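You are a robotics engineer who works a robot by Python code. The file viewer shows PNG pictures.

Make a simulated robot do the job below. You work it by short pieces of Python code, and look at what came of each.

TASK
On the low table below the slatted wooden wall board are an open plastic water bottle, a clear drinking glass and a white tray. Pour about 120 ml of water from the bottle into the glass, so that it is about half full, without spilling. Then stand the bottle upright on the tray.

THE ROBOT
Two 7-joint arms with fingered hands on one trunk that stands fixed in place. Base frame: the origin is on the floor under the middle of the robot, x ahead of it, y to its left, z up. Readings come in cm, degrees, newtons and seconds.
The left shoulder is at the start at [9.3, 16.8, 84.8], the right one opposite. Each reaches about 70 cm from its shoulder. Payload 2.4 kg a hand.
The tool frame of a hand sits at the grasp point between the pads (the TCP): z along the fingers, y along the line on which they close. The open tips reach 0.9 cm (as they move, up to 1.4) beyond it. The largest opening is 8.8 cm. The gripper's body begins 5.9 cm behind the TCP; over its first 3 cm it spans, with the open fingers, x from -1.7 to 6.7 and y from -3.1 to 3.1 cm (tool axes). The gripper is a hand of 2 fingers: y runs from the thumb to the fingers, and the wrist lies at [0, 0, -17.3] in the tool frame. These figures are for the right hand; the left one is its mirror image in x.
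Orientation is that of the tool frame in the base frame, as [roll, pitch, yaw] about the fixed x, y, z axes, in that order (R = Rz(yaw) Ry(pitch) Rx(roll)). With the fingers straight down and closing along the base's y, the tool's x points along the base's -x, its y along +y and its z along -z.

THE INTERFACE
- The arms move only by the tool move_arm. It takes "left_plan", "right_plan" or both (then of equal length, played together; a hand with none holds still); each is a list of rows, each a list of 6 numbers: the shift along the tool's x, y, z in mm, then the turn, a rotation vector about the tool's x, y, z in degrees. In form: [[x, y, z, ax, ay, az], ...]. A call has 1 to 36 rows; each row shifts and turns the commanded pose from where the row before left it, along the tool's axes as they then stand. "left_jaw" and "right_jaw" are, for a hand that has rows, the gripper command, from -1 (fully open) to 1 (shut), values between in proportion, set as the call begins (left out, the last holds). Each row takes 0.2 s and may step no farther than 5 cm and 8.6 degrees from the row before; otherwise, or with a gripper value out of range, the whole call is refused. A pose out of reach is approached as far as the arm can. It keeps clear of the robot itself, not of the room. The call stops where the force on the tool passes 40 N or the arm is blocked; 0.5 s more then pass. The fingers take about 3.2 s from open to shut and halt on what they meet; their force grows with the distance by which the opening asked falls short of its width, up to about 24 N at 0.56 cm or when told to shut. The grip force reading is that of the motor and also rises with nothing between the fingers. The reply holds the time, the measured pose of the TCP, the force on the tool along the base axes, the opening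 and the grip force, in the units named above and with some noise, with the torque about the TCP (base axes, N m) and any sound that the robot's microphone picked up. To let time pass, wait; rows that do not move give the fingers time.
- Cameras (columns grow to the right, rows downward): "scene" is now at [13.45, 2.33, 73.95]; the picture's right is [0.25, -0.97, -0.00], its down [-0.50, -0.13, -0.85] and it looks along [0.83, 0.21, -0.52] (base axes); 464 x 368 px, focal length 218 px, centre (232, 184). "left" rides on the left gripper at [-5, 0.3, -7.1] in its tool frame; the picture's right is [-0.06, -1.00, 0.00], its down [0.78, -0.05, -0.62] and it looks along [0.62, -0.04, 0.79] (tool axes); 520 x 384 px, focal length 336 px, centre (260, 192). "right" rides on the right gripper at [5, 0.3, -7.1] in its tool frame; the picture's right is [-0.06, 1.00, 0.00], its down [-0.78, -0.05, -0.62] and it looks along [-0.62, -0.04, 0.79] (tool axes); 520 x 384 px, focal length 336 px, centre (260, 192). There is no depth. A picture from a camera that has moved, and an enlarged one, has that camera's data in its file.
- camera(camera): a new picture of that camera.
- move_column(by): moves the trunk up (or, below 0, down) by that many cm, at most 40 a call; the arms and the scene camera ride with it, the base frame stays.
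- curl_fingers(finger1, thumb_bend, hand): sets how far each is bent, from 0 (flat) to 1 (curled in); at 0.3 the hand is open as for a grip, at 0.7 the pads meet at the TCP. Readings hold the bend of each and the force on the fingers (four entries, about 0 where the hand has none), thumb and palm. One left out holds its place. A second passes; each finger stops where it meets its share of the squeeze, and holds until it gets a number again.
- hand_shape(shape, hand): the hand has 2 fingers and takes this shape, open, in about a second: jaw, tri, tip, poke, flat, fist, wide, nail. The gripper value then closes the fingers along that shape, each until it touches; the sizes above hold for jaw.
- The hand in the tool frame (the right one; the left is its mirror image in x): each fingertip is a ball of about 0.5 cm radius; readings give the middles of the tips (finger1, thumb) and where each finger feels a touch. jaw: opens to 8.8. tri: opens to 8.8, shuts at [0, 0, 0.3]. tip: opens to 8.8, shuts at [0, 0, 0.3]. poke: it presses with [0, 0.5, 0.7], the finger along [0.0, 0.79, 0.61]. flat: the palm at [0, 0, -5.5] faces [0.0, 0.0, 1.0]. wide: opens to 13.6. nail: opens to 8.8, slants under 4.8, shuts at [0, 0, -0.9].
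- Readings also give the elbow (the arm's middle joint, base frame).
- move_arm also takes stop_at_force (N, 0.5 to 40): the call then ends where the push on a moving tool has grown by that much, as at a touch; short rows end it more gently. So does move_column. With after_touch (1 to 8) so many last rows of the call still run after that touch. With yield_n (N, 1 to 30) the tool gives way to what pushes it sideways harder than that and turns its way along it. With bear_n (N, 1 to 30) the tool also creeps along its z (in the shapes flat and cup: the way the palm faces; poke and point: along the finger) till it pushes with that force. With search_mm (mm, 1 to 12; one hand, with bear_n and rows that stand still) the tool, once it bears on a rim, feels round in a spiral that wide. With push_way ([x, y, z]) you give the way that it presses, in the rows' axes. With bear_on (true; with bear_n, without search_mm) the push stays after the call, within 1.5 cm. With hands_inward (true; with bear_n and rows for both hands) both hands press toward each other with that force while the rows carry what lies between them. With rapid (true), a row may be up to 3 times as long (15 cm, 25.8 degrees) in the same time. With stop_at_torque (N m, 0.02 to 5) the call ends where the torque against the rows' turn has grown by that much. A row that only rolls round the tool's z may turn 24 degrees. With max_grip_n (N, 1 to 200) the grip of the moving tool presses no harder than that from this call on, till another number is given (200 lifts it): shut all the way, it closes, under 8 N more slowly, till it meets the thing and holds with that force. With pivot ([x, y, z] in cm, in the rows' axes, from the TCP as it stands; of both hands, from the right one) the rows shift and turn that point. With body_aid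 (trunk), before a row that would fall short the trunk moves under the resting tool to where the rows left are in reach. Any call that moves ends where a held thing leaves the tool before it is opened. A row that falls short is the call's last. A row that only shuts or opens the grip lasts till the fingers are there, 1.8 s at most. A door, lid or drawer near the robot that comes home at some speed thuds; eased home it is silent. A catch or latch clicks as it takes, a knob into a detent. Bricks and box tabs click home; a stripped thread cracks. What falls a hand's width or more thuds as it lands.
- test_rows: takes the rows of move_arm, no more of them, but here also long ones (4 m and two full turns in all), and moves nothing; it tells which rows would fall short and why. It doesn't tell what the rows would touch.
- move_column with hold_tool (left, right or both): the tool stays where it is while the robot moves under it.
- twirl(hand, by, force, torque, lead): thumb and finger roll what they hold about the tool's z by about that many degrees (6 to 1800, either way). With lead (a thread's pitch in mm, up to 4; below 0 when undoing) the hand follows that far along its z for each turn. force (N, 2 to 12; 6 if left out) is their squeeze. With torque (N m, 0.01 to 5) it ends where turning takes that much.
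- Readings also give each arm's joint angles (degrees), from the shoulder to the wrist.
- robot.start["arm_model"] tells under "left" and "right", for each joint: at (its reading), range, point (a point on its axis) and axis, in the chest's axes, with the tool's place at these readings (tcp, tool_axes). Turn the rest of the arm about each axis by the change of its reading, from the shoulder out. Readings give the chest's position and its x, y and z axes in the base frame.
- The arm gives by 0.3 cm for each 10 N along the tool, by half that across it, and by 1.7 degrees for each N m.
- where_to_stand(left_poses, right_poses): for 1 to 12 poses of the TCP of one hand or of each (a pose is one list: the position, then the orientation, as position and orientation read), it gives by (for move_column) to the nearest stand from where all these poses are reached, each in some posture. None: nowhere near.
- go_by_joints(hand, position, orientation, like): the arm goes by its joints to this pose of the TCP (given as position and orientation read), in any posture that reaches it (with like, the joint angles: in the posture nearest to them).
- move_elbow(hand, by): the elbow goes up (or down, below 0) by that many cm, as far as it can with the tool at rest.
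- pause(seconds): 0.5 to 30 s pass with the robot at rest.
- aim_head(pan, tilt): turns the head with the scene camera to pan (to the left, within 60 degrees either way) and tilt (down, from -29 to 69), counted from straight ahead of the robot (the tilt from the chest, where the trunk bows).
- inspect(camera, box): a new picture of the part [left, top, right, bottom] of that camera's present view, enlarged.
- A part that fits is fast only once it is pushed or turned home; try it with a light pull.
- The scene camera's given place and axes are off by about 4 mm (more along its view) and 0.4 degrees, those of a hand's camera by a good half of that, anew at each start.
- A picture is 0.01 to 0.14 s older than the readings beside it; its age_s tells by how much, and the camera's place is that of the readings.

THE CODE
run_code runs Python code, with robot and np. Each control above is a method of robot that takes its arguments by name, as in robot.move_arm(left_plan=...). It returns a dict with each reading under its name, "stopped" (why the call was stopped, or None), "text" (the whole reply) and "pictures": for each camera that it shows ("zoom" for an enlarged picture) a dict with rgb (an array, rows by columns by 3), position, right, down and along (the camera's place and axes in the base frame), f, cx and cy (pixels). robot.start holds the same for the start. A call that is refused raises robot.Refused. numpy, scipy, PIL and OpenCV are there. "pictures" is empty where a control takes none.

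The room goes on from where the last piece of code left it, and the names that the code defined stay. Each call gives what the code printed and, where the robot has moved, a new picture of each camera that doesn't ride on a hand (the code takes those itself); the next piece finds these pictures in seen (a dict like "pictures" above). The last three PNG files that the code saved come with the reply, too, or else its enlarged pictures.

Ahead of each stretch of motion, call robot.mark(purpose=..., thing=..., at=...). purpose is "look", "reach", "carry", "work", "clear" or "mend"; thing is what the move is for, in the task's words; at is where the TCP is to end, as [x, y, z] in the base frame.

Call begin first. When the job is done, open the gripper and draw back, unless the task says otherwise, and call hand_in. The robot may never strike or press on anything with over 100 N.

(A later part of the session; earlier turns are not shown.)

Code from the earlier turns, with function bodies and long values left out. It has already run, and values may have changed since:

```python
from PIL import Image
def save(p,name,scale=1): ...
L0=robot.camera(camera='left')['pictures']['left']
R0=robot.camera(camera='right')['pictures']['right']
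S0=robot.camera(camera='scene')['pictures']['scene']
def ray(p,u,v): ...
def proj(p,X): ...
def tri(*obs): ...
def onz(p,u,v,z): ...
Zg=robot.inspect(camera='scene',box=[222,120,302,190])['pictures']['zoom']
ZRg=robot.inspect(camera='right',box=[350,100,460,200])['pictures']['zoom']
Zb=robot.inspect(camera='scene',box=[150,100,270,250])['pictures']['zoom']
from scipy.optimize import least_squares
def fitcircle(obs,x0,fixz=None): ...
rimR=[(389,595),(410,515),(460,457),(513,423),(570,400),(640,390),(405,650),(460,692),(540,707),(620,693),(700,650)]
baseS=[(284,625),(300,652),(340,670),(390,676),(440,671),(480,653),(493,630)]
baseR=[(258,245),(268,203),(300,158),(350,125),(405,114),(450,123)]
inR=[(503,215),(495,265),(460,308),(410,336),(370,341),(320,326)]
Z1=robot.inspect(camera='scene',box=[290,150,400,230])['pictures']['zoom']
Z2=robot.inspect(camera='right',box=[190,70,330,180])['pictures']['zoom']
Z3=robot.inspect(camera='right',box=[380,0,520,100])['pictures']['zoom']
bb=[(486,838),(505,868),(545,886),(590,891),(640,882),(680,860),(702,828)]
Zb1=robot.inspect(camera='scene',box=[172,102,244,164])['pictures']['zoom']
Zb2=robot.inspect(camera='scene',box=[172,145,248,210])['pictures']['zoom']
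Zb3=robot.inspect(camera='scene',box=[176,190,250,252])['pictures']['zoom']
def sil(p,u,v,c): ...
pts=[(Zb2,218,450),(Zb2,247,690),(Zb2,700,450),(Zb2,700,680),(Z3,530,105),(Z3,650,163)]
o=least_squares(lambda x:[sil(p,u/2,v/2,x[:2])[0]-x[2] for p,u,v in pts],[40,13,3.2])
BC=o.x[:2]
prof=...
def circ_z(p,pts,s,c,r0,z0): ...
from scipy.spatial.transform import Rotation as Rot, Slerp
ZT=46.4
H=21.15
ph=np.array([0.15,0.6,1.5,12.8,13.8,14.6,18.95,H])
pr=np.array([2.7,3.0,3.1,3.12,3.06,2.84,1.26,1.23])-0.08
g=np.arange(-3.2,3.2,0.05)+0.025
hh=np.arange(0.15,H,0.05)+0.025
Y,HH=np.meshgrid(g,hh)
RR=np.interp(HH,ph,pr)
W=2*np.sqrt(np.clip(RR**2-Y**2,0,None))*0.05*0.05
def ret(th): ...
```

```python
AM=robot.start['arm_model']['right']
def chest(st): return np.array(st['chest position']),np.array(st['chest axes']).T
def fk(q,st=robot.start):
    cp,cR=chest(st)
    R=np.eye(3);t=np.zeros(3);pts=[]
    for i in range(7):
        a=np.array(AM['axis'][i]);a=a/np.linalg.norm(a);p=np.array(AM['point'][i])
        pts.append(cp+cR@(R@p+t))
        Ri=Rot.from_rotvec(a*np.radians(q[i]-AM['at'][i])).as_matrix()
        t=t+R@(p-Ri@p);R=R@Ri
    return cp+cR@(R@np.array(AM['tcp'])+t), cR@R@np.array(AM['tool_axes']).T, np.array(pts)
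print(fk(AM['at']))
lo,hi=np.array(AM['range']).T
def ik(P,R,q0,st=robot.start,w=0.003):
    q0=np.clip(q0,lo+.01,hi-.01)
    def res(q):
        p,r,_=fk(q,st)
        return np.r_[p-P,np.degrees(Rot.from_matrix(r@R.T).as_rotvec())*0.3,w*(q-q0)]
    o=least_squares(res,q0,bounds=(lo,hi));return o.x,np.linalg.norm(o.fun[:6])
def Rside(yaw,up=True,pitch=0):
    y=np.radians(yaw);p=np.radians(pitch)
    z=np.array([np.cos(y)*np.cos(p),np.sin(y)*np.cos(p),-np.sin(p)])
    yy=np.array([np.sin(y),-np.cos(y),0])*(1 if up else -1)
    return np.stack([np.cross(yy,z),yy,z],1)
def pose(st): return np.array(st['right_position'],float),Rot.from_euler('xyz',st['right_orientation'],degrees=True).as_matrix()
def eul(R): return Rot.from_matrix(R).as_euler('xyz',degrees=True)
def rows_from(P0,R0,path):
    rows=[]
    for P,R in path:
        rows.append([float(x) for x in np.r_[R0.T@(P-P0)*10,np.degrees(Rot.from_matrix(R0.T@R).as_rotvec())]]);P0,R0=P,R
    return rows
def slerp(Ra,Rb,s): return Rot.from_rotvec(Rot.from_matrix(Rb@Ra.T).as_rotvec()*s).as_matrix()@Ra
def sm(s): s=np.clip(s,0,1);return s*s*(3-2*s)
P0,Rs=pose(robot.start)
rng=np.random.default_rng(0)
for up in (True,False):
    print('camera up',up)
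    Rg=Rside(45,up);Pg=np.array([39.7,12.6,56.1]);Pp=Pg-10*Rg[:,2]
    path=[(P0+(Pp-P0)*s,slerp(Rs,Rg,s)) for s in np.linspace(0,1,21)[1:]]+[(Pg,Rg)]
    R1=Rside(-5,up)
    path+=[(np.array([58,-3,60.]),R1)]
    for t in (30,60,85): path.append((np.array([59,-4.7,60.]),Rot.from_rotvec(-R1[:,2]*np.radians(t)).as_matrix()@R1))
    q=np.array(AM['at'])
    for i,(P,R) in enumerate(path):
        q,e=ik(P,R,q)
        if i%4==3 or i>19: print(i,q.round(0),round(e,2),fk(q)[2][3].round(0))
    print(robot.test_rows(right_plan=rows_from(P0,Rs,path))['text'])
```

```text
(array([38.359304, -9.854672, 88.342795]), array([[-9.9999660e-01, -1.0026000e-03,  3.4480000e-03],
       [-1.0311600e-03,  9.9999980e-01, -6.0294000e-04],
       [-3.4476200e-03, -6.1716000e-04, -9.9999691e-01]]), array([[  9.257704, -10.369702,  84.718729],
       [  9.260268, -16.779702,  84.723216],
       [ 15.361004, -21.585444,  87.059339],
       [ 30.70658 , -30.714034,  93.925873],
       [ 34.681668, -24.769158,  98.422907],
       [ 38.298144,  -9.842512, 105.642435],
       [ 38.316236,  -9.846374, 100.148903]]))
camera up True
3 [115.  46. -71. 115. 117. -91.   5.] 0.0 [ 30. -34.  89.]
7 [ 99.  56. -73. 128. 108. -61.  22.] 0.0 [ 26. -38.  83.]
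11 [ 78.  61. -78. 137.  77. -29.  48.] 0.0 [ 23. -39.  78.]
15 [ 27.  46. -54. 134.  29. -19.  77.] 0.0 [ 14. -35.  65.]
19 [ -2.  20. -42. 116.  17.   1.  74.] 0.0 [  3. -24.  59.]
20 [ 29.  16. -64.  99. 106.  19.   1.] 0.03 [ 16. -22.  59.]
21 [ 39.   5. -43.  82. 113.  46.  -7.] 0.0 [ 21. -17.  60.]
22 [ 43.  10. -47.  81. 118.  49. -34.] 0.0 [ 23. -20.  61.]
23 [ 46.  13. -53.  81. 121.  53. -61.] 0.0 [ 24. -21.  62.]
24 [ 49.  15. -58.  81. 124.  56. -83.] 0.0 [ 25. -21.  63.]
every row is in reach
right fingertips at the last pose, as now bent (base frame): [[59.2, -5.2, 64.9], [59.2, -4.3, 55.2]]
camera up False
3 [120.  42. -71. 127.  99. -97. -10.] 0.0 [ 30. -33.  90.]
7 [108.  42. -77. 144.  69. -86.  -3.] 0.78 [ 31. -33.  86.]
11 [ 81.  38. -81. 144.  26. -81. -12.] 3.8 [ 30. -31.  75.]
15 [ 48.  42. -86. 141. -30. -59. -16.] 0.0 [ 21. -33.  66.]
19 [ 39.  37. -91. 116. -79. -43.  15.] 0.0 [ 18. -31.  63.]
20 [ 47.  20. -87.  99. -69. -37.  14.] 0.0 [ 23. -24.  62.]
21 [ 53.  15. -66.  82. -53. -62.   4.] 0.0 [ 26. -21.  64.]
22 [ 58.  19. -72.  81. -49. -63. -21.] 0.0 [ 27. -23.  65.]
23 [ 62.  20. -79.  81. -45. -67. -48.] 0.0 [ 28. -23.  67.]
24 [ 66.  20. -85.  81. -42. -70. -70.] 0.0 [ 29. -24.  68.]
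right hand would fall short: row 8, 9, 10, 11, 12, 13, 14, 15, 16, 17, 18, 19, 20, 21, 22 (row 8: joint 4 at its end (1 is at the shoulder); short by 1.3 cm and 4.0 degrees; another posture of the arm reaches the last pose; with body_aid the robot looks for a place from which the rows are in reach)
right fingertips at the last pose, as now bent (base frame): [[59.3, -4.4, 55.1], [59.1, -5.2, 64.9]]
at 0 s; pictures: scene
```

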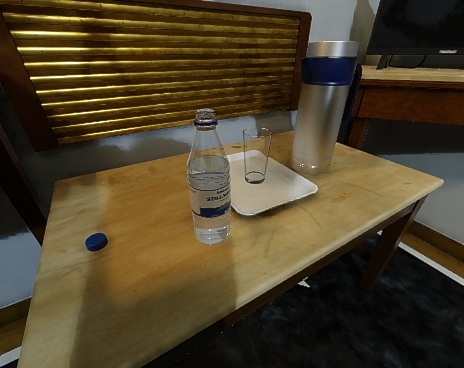

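```python
def trap(n,a=0.2):
    t=(np.arange(n)+0.5)/n
    v=np.minimum(1,np.minimum(t/a,(1-t)/a));s=np.cumsum(v);return s/s[-1]
def bez(C,s):
    C=[np.array(c,float) for c in C]
    while len(C)>1: C=[a+(b-a)*s for a,b in zip(C[:-1],C[1:])]
    return C[0]
def handpts(P,R):
    L=np.array([[0,5.5,0.9],[0,-5.5,0.9],[0,4.5,-3],[0,-4.5,-3],[6.7,3,-6],[6.7,-3,-6],[-2,3,-6],[-2,-3,-6],[0,0,-17.3]])
    return P+L@R.T
def rowmax(rows):
    a=np.array(rows);return np.linalg.norm(a[:,:3],axis=1).max().round(1),np.linalg.norm(a[:,3:],axis=1).max().round(1)
YG=40
Rg=Rside(YG);Pg=np.r_[BC,56.1]+0.5*Rg[:,2];Pp=Pg-8.5*Rg[:,2]
path1=[(bez([P0,[41,-8,74],Pp-6*Rg[:,2]+[2,-2,4],Pp],s),slerp(Rs,Rg,s)) for s in trap(23)]
q=np.array(AM['at'])
for P,R in path1:
    q,e=ik(P,R,q);hp=handpts(P,R)
    print(P.round(1),q.round(0),round(e,2),'clear',(np.linalg.norm(hp[:,:2]-BC,axis=1).min()-3.2).round(1),'wrist',hp[-1].round(0))
rows1=rows_from(P0,Rs,path1);print(rowmax(rows1))
R1=Rside(-5)
ext=[(Pg,Rg),(Pg+[0,0,5],Rg),(np.array([48,0,62.]),Rside(15)),(np.array([58,-3,60.]),R1)]+[(np.array([59,-4.7,60.]),Rot.from_rotvec(-R1[:,2]*np.radians(t)).as_matrix()@R1) for t in (45,90,0)]+[(np.array([51.5,9.3,61]),Rside(15)),(np.array([51.5,9.3,56]),Rside(15))]
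print(robot.test_rows(right_plan=rows_from(P0,Rs,path1+ext))['text'])
```

```text
[38.8 -9.7 88.1] [ 128.   36.  -71.  103.  116. -115.  -14.] 0.0 clear 13.7 wrist [ 39. -10. 105.]
[38.9 -9.6 87.3] [ 126.   37.  -71.  104.  116. -113.  -13.] 0.0 clear 13.5 wrist [ 39. -10. 105.]
[39.1 -9.4 86. ] [ 124.   39.  -71.  105.  116. -109.  -10.] 0.0 clear 13.3 wrist [ 40. -11. 103.]
[39.1 -9.1 84.3] [ 121.   42.  -71.  108.  115. -104.   -7.] 0.0 clear 13.0 wrist [ 40. -12. 101.]
[39.1 -8.5 82. ] [116.  45. -71. 111. 115. -97.  -2.] 0.0 clear 12.6 wrist [ 40. -13.  99.]
[38.8 -7.8 79.8] [112.  48. -71. 115. 114. -89.   2.] 0.0 clear 12.2 wrist [ 40. -14.  96.]
[38.5 -7.1 77.6] [107.  52. -72. 119. 112. -81.   6.] 0.0 clear 11.8 wrist [ 39. -15.  93.]
[38.1 -6.2 75.4] [102.  55. -73. 123. 109. -72.  11.] 0.0 clear 11.3 wrist [ 39. -16.  90.]
[37.5 -5.3 73.3] [ 97.  57. -74. 126. 106. -63.  15.] 0.0 clear 10.9 wrist [ 38. -16.  87.]
[37.  -4.3 71.2] [ 92.  60. -75. 130. 101. -53.  20.] 0.0 clear 10.5 wrist [ 36. -17.  83.]
[36.4 -3.2 69.3] [ 86.  61. -77. 133.  94. -44.  27.] 0.0 clear 10.0 wrist [ 35. -16.  80.]
[35.7 -2.1 67.4] [ 80.  61. -79. 135.  83. -35.  36.] 0.0 clear 9.6 wrist [ 33. -16.  77.]
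[35.1 -1.  65.6] [ 70.  60. -77. 136.  69. -28.  48.] 0.0 clear 9.2 wrist [ 32. -16.  74.]
[34.6  0.1 64. ] [ 56.  58. -71. 136.  53. -25.  60.] 0.0 clear 8.7 wrist [ 30. -15.  71.]
[34.1  1.3 62.4] [ 41.  53. -63. 135.  39. -23.  67.] 0.0 clear 8.3 wrist [ 28. -14.  68.]
[33.7  2.4 61. ] [ 28.  46. -55. 132.  30. -21.  71.] 0.0 clear 7.9 wrist [ 26. -13.  65.]
[33.4  3.6 59.6] [ 17.  39. -50. 129.  23. -18.  72.] 0.0 clear 7.5 wrist [ 25. -11.  63.]
[33.2  4.7 58.5] [  9.  31. -46. 126.  19. -14.  72.] 0.0 clear 7.1 wrist [23. -9. 61.]
[33.2  5.7 57.5] [  3.  23. -43. 121.  16.  -9.  71.] 0.0 clear 6.6 wrist [22. -7. 59.]
[33.3  6.5 56.8] [ -1.  18. -41. 118.  15.  -5.  71.] 0.0 clear 6.3 wrist [21. -6. 58.]
[33.4  7.1 56.4] [ -3.  14. -40. 115.  14.  -2.  70.] 0.0 clear 6.0 wrist [21. -5. 57.]
[33.6  7.4 56.2] [ -4.  11. -39. 113.  14.  -0.  70.] 0.0 clear 5.8 wrist [20. -4. 56.]
[33.6  7.5 56.1] [ -4.  10. -39. 113.  14.   0.  70.] 0.0 clear 5.8 wrist [20. -4. 56.]
(np.float64(23.7), np.float64(8.3))
every row is in reach
right fingertips at the last pose, as now bent (base frame): [[53.0, 4.6, 56.0], [50.4, 14.1, 56.1]]
at 0 s; pictures: scene
```

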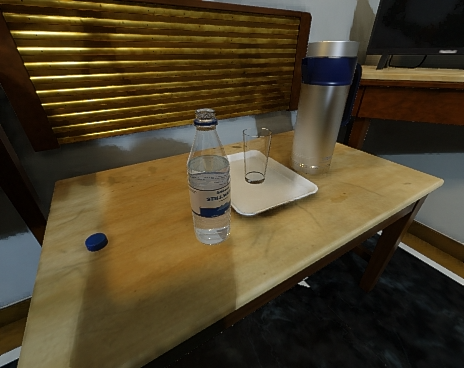

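```python
def show(st):
    print('stopped',st['stopped'])
    for k in ('time_s','right_position','right_orientation','right_force','right_wrist_torque','right_opening','right_grip_force','right_finger forces','right_fingertips','right_joint angles','right_elbow','chest position'):
        print(' ',k,st.get(k))
    print({k:v for k,v in st.items() if k not in robot.start and k!='pictures'})
CMD=[P0,Rs]
def go(path,**kw):
    global st
    rows=rows_from(CMD[0],CMD[1],path)
    st=robot.move_arm(right_plan=rows,**kw)
    if st['stopped'] is None: CMD[:]=path[-1]
    else: CMD[:]=pose(st)
    return st
robot.mark(purpose='reach',thing='water bottle',at=[float(x) for x in Pg])
st=go(path1,right_jaw=-1);show(st)
P,R=pose(st);print(P-Pp,np.degrees(Rot.from_matrix(R@Rg.T).as_rotvec()))
R1p=robot.camera(camera='right')['pictures']['right'];save(R1p,'R1.png',2)
```

```text
stopped None
  time_s 5.5
  right_position [33.41, 7.48, 56.25]
  right_orientation [94.1, -89.6, 126.2]
  right_force [0.3, 0.7, 0.6]
  right_wrist_torque [-0.01, 0.02, -0.01]
  right_opening 8.79
  right_grip_force 0.0
  right_finger forces [0.0, 0.0, 0.0, 0.0, 0.1, 0.0]
  right_fingertips [[0.0, 4.88, 0.45], [-0.02, -5.03, 0.36]]
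  right_joint angles [-5.0, 10.8, -39.4, 113.6, -0.7, 0.3, 84.3]
  right_elbow [1.12, -20.19, 59.0]
  chest position [7.66, 0.06, 85.39]
{"right joints allow a turn about the tool's z of": [180.0, -360.0]}
[-0.18989371  0.0026144   0.15      ] [-0.32340187 -0.23539668  0.29999878]
at 6 s; pictures: scene, R1.png
```

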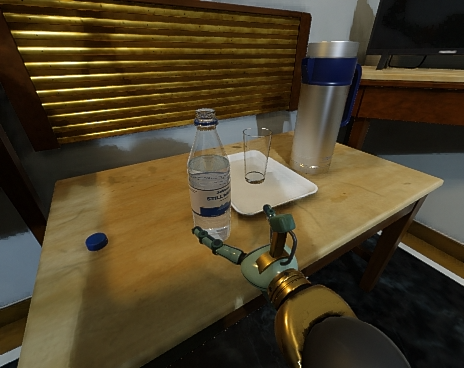

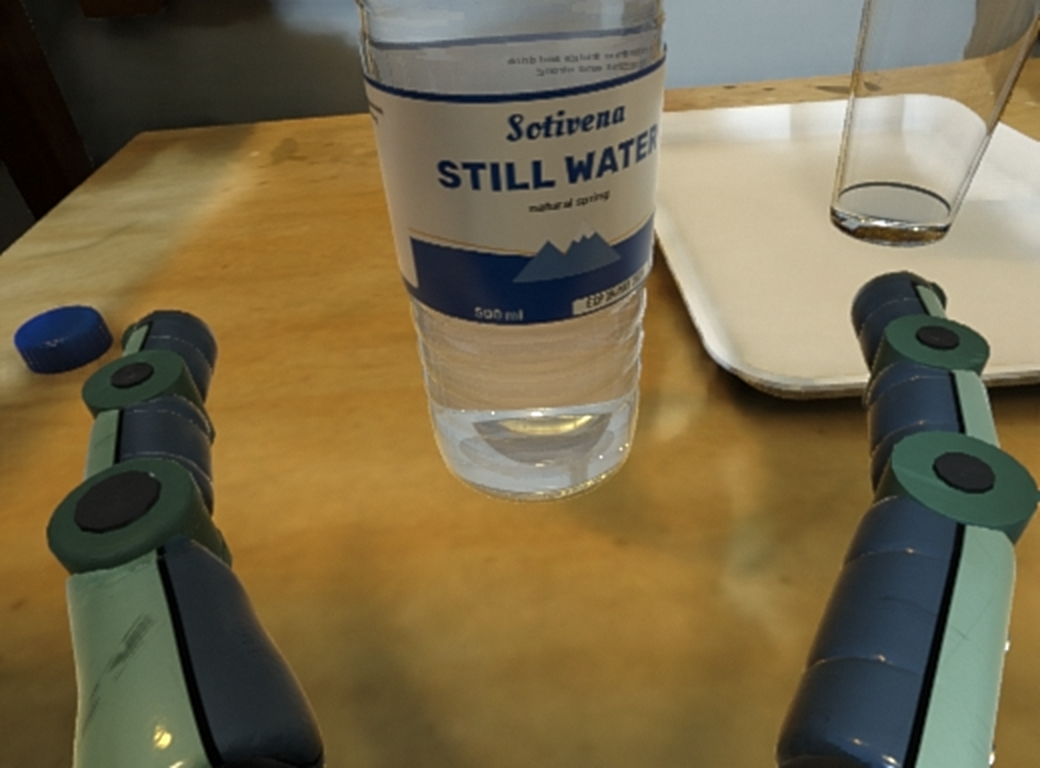

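```python
S1=seen['scene'];print({k:v for k,v in S1.items() if k!='rgb'})
ptsR=[(R1p,367,100),(R1p,405,280),(R1p,664,75),(R1p,652,255)]
o=least_squares(lambda x:[sil(p,u/2,v/2,x[:2])[0]-x[2] for p,u,v in pts+ptsR],[40,13,3.2]);print(o.x,o.fun.round(2))
o2=least_squares(lambda x:[sil(p,u/2,v/2,x[:2])[0]-3.17 for p,u,v in ptsR],[40,13]);print(o2.x,o2.fun.round(2))
for c in (o.x[:2],o2.x): print('in tool',(Rg.T@(np.r_[c,56.1]-Pg)).round(2))
print('peak',tri((Zb3,567/2,173/2),(R1p,548/2,239/2)))
print('corner',tri((Zb3,308/2,207/2),(R1p,410/2,237/2)))
print('cap',tri((S0,193/2,484/2),(R1p,63/2,339/2)))
print('glass base',fitcircle([(Zg,baseS,2),(ZRg,baseR,2),(R1p,[(832,220),(850,238),(890,246),(930,245),(949,232)],2)],[59.9,8.8,47,2.4]))
Za=robot.inspect(camera='scene',box=[180,190,310,290])['pictures']['zoom']
Zc=robot.inspect(camera='right',box=[320,0,520,150])['pictures']['zoom']
save(Za,'Za.png',2);save(Zc,'Zc.png',2)
P,R=pose(st)
for t in st['right_fingertips']: print(proj(Za,P+R@np.array(t))*2, proj(R1p,P+R@np.array(t))*2)
```

```text
{'position': array([13.35,  2.37, 73.9 ]), 'right': array([ 2.508e-01, -9.680e-01,  5.000e-04]), 'down': array([-0.5029, -0.1307, -0.8544]), 'along': array([ 0.8272,  0.214 , -0.5196]), 'f': 217.6, 'cx': 232.0, 'cy': 184.0, 'age_s': 0.089}
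[39.6408666  12.68956699  3.17376032] [-0.11 -0.1   0.09  0.08  0.09  0.12  0.14  0.05 -0.2  -0.18]
[39.69676669 12.93094737] [ 0.05 -0.05 -0.01  0.01]
in tool [ 0.   -0.11 -0.52]
in tool [ 0.   -0.26 -0.32]
peak (array([37.01142688,  9.96556407, 55.44880669]), [0.02, 0.02])
corner (array([36.1212843 , 12.93110028, 55.04281709]), [0.01, 0.01])
cap (array([32.3240118 , 29.84215391, 47.74210769]), [0.09, 0.09])
glass base (array([60.11,  8.84, 46.99,  2.4 ]), np.float64(0.28163562897720795))
[600.14670186 128.02101629] [893.52602812 294.64091818]
[ 88.07943261 295.99708118] [157.87700929 339.86188135]
at 6 s; pictures: Za.png, Zc.png
```

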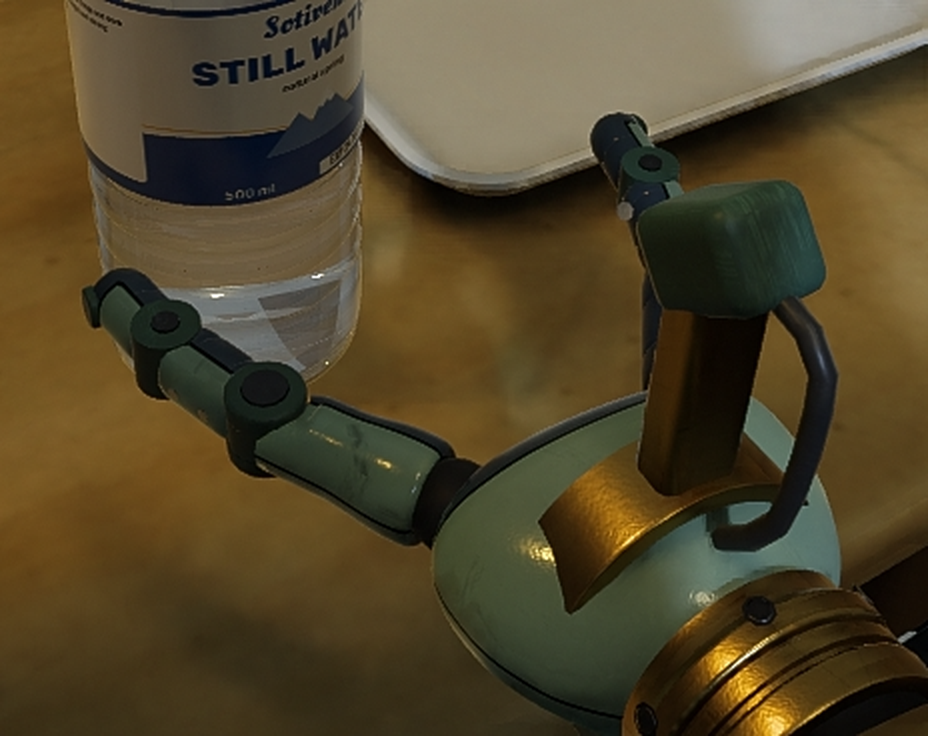

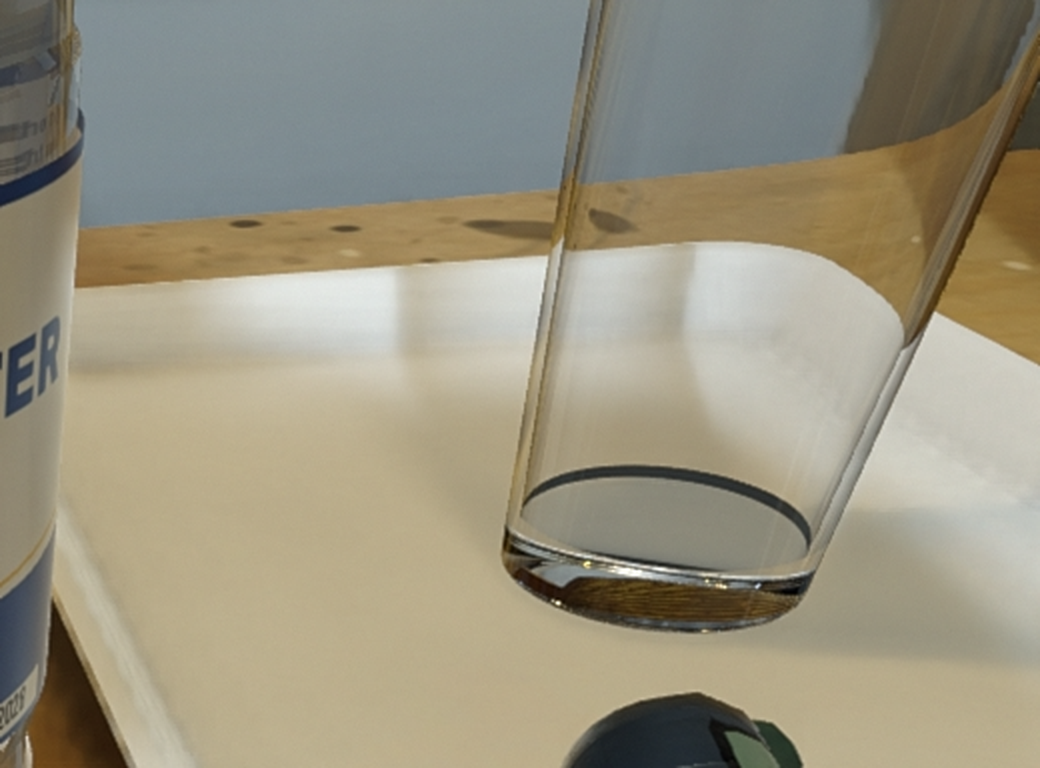

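```python
BC=np.array([39.68,12.93])
Pg=np.r_[BC,56.1]+0.6*Rg[:,2]
robot.mark(purpose='reach',thing='water bottle',at=[float(x) for x in Pg])
st=go([(Pp+(Pg-Pp)*s,Rg) for s in trap(7,0.35)]);show(st)
R2p=robot.camera(camera='right')['pictures']['right'];save(R2p,'R2.png',2)
P,R=pose(st);print(P-Pg,np.degrees(Rot.from_matrix(R@Rg.T).as_rotvec()))
if st['stopped'] is None and np.linalg.norm(P-Pg)<0.4:
    st=go([(Pg,Rg)]*3,right_jaw=1,max_grip_n=14);show(st)
R3p=robot.camera(camera='right')['pictures']['right'];save(R3p,'R3.png',2)
Zd=robot.inspect(camera='scene',box=[150,100,290,260])['pictures']['zoom'];save(Zd,'Zd.png',2)
```

```text
stopped None
  time_s 8.6
  right_position [40.06, 13.35, 56.21]
  right_orientation [89.7, -89.6, 130.5]
  right_force [-0.2, -1.1, 0.6]
  right_wrist_torque [0.0, 0.0, -0.02]
  right_opening 8.79
  right_grip_force 0.0
  right_finger forces [0.0, 0.0, 0.0, 0.1, 0.0, 0.0]
  right_fingertips [[0.0, 4.88, 0.45], [-0.02, -5.03, 0.36]]
  right_joint angles [16.4, 5.8, -50.7, 97.9, -72.1, -11.2, 164.5]
  right_elbow [10.6, -17.43, 57.75]
  chest position [7.75, 0.2, 85.4]
{"right joints allow a turn about the tool's z of": [20.0, -220.0]}
[-0.07962667  0.03432743  0.11      ] [-0.30461548 -0.25924809  0.19999919]
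stopped None
  time_s 10.7
  right_position [40.03, 13.4, 56.18]
  right_orientation [95.0, -89.8, 125.3]
  right_force [1.4, -0.5, -1.0]
  right_wrist_torque [-0.01, -0.03, 0.0]
  right_opening 5.5
  right_grip_force 13.6
  right_finger forces [13.3, 0.0, 0.1, 0.1, 12.6, 0.1]
  right_fingertips [[0.07, 3.19, 0.38], [-0.05, -3.31, 0.32]]
  right_joint angles [16.3, 5.6, -50.7, 97.9, -72.2, -11.2, 164.5]
  right_elbow [11.09, -16.88, 57.56]
  chest position [7.75, 0.2, 85.4]
{'left_mean force': [0.0, -0.09, 0.02], 'right_mean force': [0.25, 0.02, 0.21], 'right_touch': [[-0.06, 2.94, 0.38], [-0.01, -3.14, 0.29]], "right joints allow a turn about the tool's z of": [20.0, -360.0]}
at 11 s; pictures: scene, R2.png, R3.png, Zd.png
```

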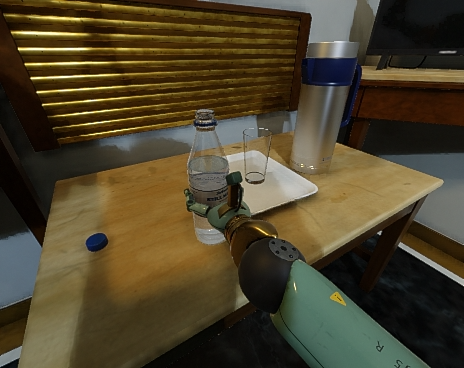

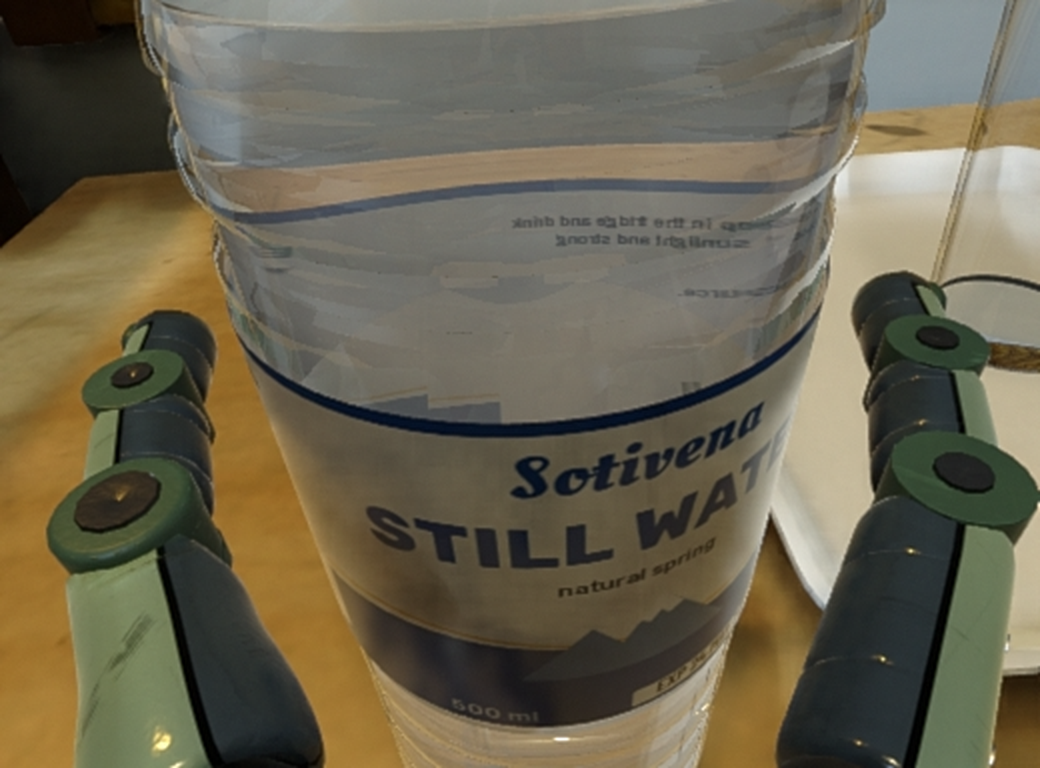

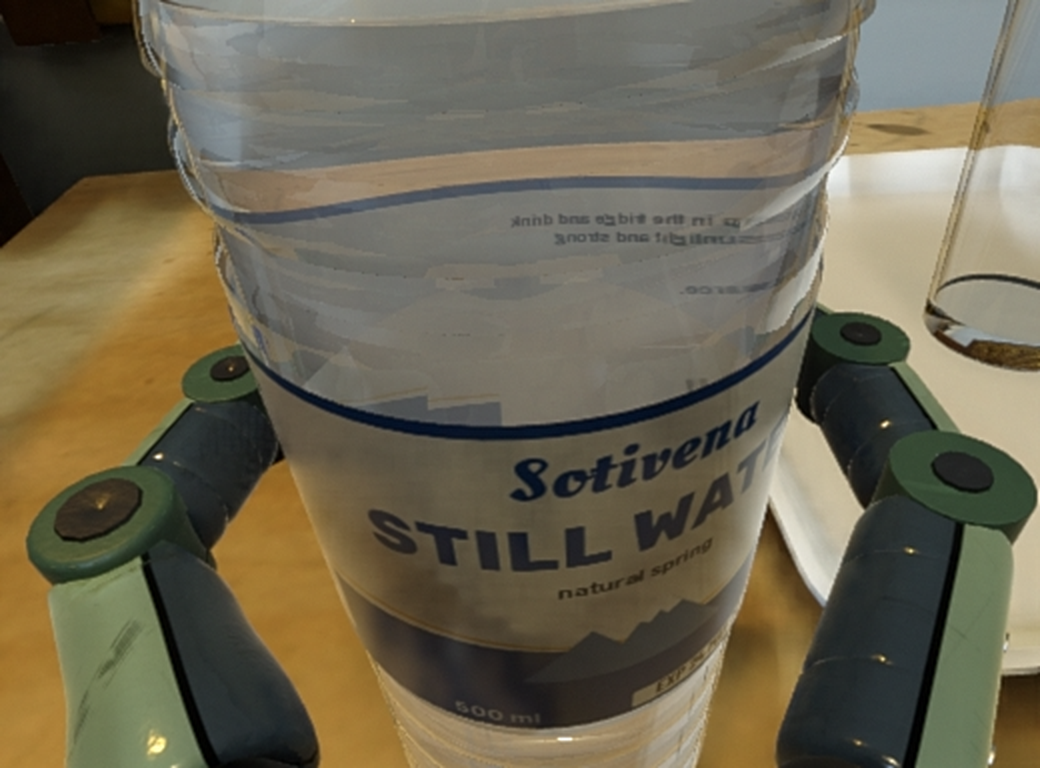

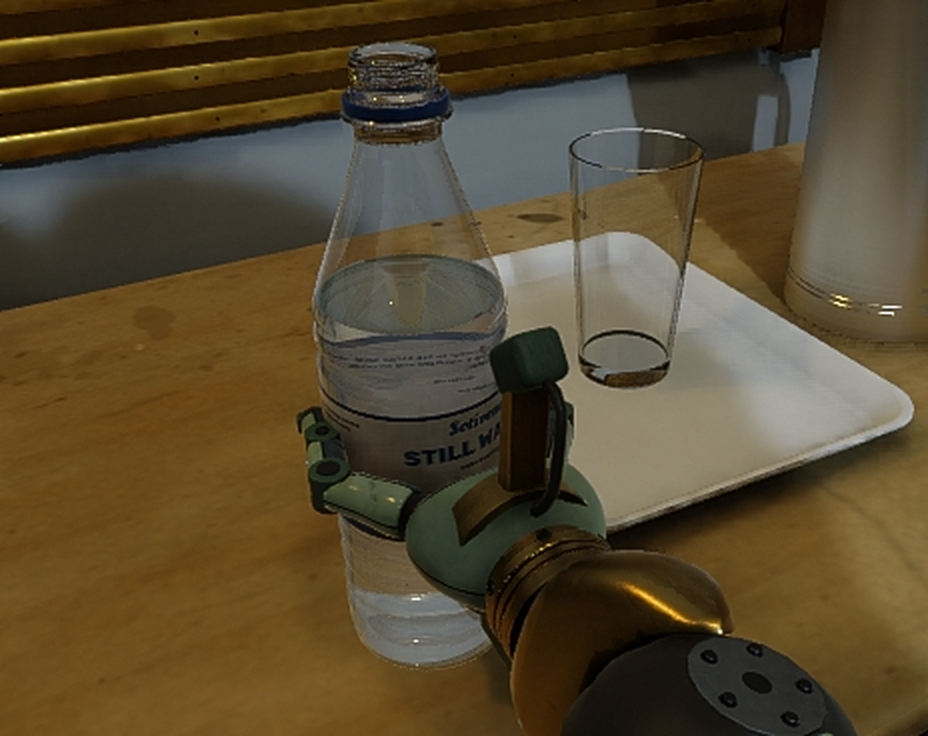

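```python
Pgm,Rgm=pose(st)
Pl=Pg+np.array([0,0,5.0])
robot.mark(purpose='carry',thing='water bottle',at=[float(x) for x in Pl])
st=go([(Pg+(Pl-Pg)*s,Rg) for s in trap(6,0.4)]+[(Pl,Rg)]*3);show(st)
R4p=robot.camera(camera='right')['pictures']['right'];save(R4p,'R4.png',2)
Ze=robot.inspect(camera='scene',box=[140,60,290,240])['pictures']['zoom'];save(Ze,'Ze.png',2)
```

```text
stopped None
  time_s 12.6
  right_position [39.98, 13.15, 61.25]
  right_orientation [96.0, -89.7, 124.2]
  right_force [-0.7, -0.5, -3.9]
  right_wrist_torque [0.02, 0.02, -0.05]
  right_opening 5.45
  right_grip_force 14.2
  right_finger forces [12.7, 0.1, 0.0, 0.1, 12.7, 0.1]
  right_fingertips [[0.07, 3.19, 0.38], [-0.05, -3.31, 0.32]]
  right_joint angles [24.2, 11.0, -58.6, 109.2, -47.6, -24.6, 146.9]
  right_elbow [13.8, -19.75, 58.25]
  chest position [7.78, 0.2, 85.42]
{'left_mean force': [0.27, -0.13, 0.06], 'right_mean force': [-0.1, -0.07, -4.01], 'right_touch': [[0.01, 2.96, 0.36], [0.01, -3.13, 0.27]], "right joints allow a turn about the tool's z of": [90.0, -360.0]}
at 13 s; pictures: scene, R4.png, Ze.png
```

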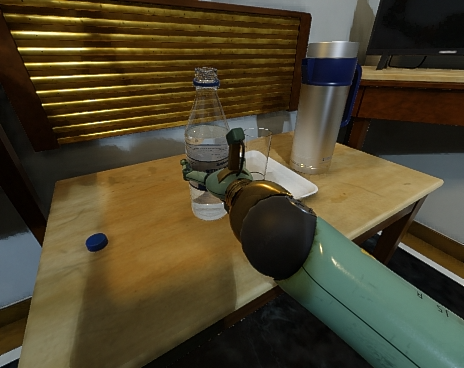

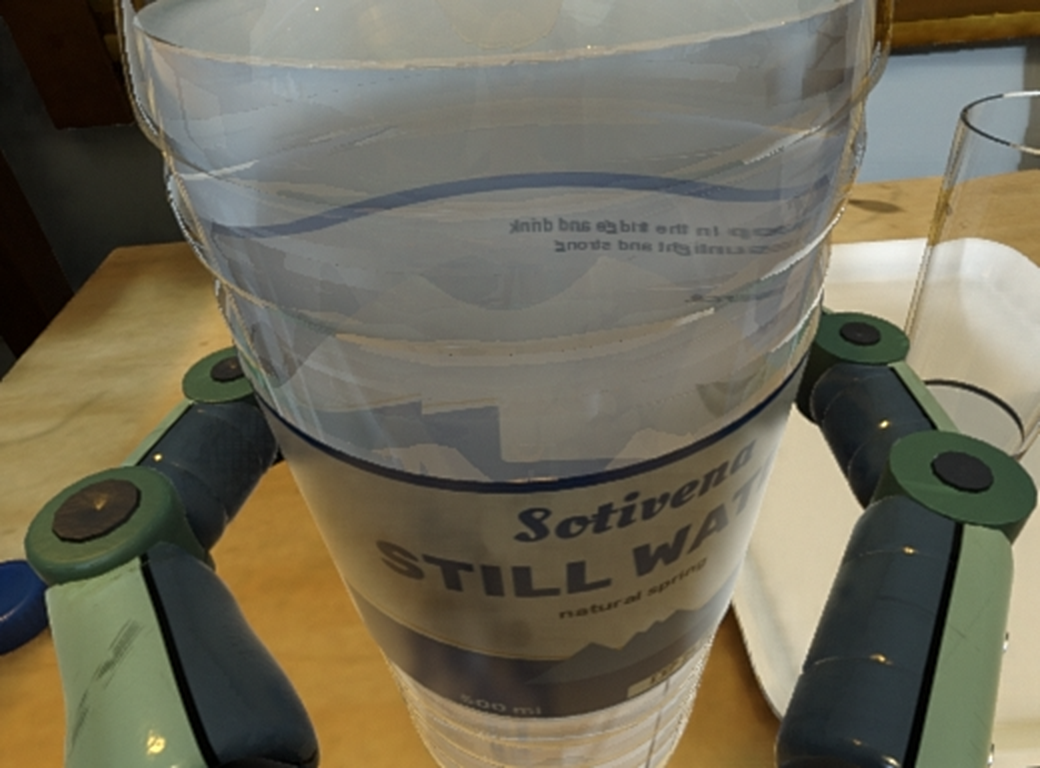

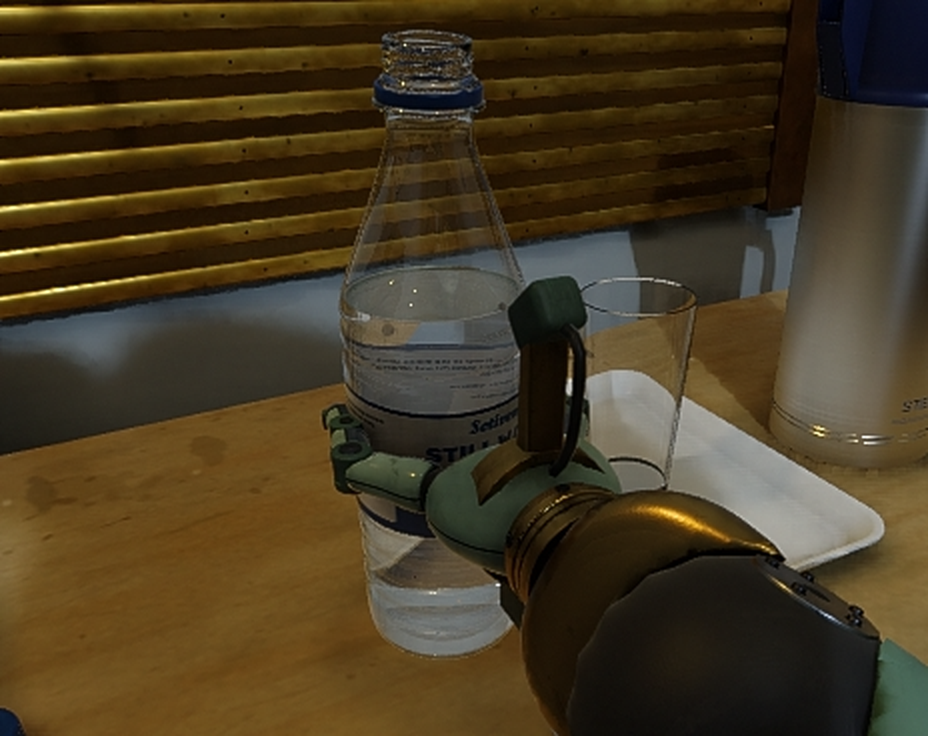

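```python
import cv2
from scipy import ndimage as ndi
def toolcam(p,st):
    P,R=pose(st)
    return dict(position=R.T@(p['position']-P),right=R.T@p['right'],down=R.T@p['down'],along=R.T@p['along'],f=p['f'],cx=p['cx'],cy=p['cy'])
print(toolcam(R4p,st))
al=np.array([-0.6181,-0.0384,0.7851]);rt=np.array([-0.061,0.9981,0.0008])
tc=toolcam(R4p,st);TC=dict(tc);TC['position']=np.array([5.0,0.3,-7.1])
def cylpose(x): # y0,z0,ry,rz,stop
    Rb=Rot.from_rotvec([0,np.radians(x[2]),np.radians(x[3])]).as_matrix()
    return np.array([0,x[0],x[1]]),Rb
def fitcyl(top,bot,si,LH=None):
    def res(x):
        c,Rb=cylpose(x);a=Rb[:,0];r=[]
        for u,v in si:
            o,d=ray(TC,u/2,v/2);n=np.cross(d,a);r.append((abs((o-c)@n)/np.linalg.norm(n)-3.17)*40)
        th=np.linspace(np.pi,2*np.pi,4000)
        for s,pp in ((x[4],top),(x[4]-(x[5] if LH is None else LH),bot)):
            U=proj(TC,c+np.stack([s+0*th,3.17*np.cos(th),3.17*np.sin(th)],1)@Rb.T)
            for u,v in pp:
                i=np.argmin(np.linalg.norm(U-[u/2,v/2],axis=1));i=min(i,3998);t=U[i+1]-U[i];t/=np.linalg.norm(t);e=np.array([u/2,v/2])-U[i];r.append(t[0]*e[1]-t[1]*e[0])
        return r
    o=least_squares(res,[0,-0.5,0,0,1.5,4.8]);return o.x,np.abs(o.fun).max()
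x3,e=fitcyl([(246,347),(300,386),(400,416),(500,426),(600,418),(700,387),(780,340)],[(450,718),(540,728),(640,708)],[(283,445),(342,590),(788,430),(752,560)]);print(x3.round(2),e)
x4,e=fitcyl([(300,432),(400,470),(500,482),(600,476),(700,447),(780,392)],[(450,708),(540,719),(640,703)],[(290,465),(348,595),(785,435),(742,565)],LH=x3[5]);print(x4.round(2),e)
# photometric tracker of the label
c3,Rb3=cylpose(x3)
ss,tt=np.meshgrid(np.linspace(x3[4]-x3[5]+0.1,x3[4]+0.05,110),np.radians(np.linspace(222,318,130)))
LP=np.stack([ss,3.17*np.cos(tt),3.17*np.sin(tt)],-1).reshape(-1,3)
def feat(p,sg):
    g=np.log(np.asarray(p['rgb'],float)[...,0]+15);return ndi.gaussian_filter(g,sg)-ndi.gaussian_filter(g,25)
def samp(F,c,Rb):
    U=proj(TC,c+LP@Rb.T)-0.5;v=ndi.map_coordinates(F,[U[:,1],U[:,0]],order=1,mode='nearest');return (v-v.mean())/v.std()
def track(p,x0):
    x=np.array(x0,float)
    for sg in (6,3,1.2):
        F0=feat(R3p,sg);F=feat(p,sg);T=samp(F0,c3,Rb3)
        o=least_squares(lambda x:samp(F,c3+x[:3],Rot.from_rotvec(np.radians(x[3:])).as_matrix()@Rb3)-T,x,x_scale=[.1,.1,.1,1,1,1],loss='soft_l1',f_scale=.3);x=o.x
    return x,np.sqrt(np.mean(o.fun**2))
xt,e=track(R4p,[0,0,0,0,x4[2]-x3[2],0]);print('track',xt.round(2),e)
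print('track R2',track(R2p,[0]*6))
P,R=pose(st)
for a in (0,3,6,9):
    m=np.array([0,-0.05,0.35])+Rot.from_rotvec([0,np.radians(a),0]).apply([11.35,0,-0.85])
    print(a,proj(Ze,P+R@m)*2, proj(Zd,Pgm+Rgm@m)*2)
```

```text
{'position': array([ 4.98472581,  0.28062497, -7.09149196]), 'right': array([-0.06069786,  0.99818838,  0.00149339]), 'down': array([-0.78440573, -0.04677009, -0.61851629]), 'along': array([-0.61727671, -0.03873035,  0.78578727]), 'f': 336.1, 'cx': 260.0, 'cy': 192.0}
[ 0.11 -0.11  1.56 -0.19  1.74  5.24] 2.3976757152792945
[ 0.11 -0.16  6.43  0.49  1.54  4.8 ] 2.5496798296108723
track [-0.19 -0.01  0.02  0.3   5.19  0.08] 0.43449599881854256
track R2 (array([ 0.12994963,  0.02417483, -0.06448707, -0.38286619,  0.62435395,
        0.3439515 ]), np.float64(0.22936072695395662))
0 [401.96922666  24.82079321] [378.20833589  54.03433362]
3 [409.12268971  28.45901926] [385.57565706  61.02052181]
6 [416.56789287  33.53043659] [393.20858942  69.38787204]
9 [424.28022375  40.08253486] [401.08081039  79.15823516]
at 13 s; pictures: none, as the robot has not moved
```

```python
Zf=robot.inspect(camera='right',box=[430,30,520,100])['pictures']['zoom'];save(Zf,'Zf.png',2)
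baseC=[(503,560),(520,585),(560,608),(620,625),(700,632),(760,624),(797,605)]
print('base hand',fitcircle([(ZRg,baseR,2),(Zc,baseC,2)],[59.9,8.8,47,2.4]))
inC=[(524,500),(560,477),(630,465),(700,472),(770,495),(808,530)]
print('inner hand',fitcircle([(ZRg,inR,2),(Zc,inC,2)],[59.9,8.8,48,2.3]))
print('rim hand',fitcircle([(ZRg,rimR,2),(R4p,[(961,113),(975,99),(1005,92),(1035,91),(975,135),(1008,145)],2)],[60.3,9,58.8,3.2]))
print('spot',tri((Zc,520/2,229/2),(R0,833/2,444/2)))
ZS=robot.inspect(camera='scene',box=[170,55,250,125])['pictures']['zoom'];save(ZS,'ZS.png',2)
im=np.asarray(R0['rgb']).astype(float)[10:220,285:505];im=np.clip((im-70)*2.0,0,255).astype(np.uint8)
Image.fromarray(im).resize((1100,1050),Image.LANCZOS).save('tray.png')
```

```text
base hand (array([60.13,  8.95, 47.04,  2.38]), np.float64(0.11649175045154113))
inner hand (array([60.16,  9.  , 48.04,  2.25]), np.float64(0.13494406715484317))
rim hand (array([60.  ,  8.97, 59.31,  3.26]), np.float64(0.21344403666221362))
spot (array([81.66586399, 18.89023661, 46.45396288]), [0.06, 0.06])
at 13 s; pictures: Zf.png, ZS.png, tray.png
```

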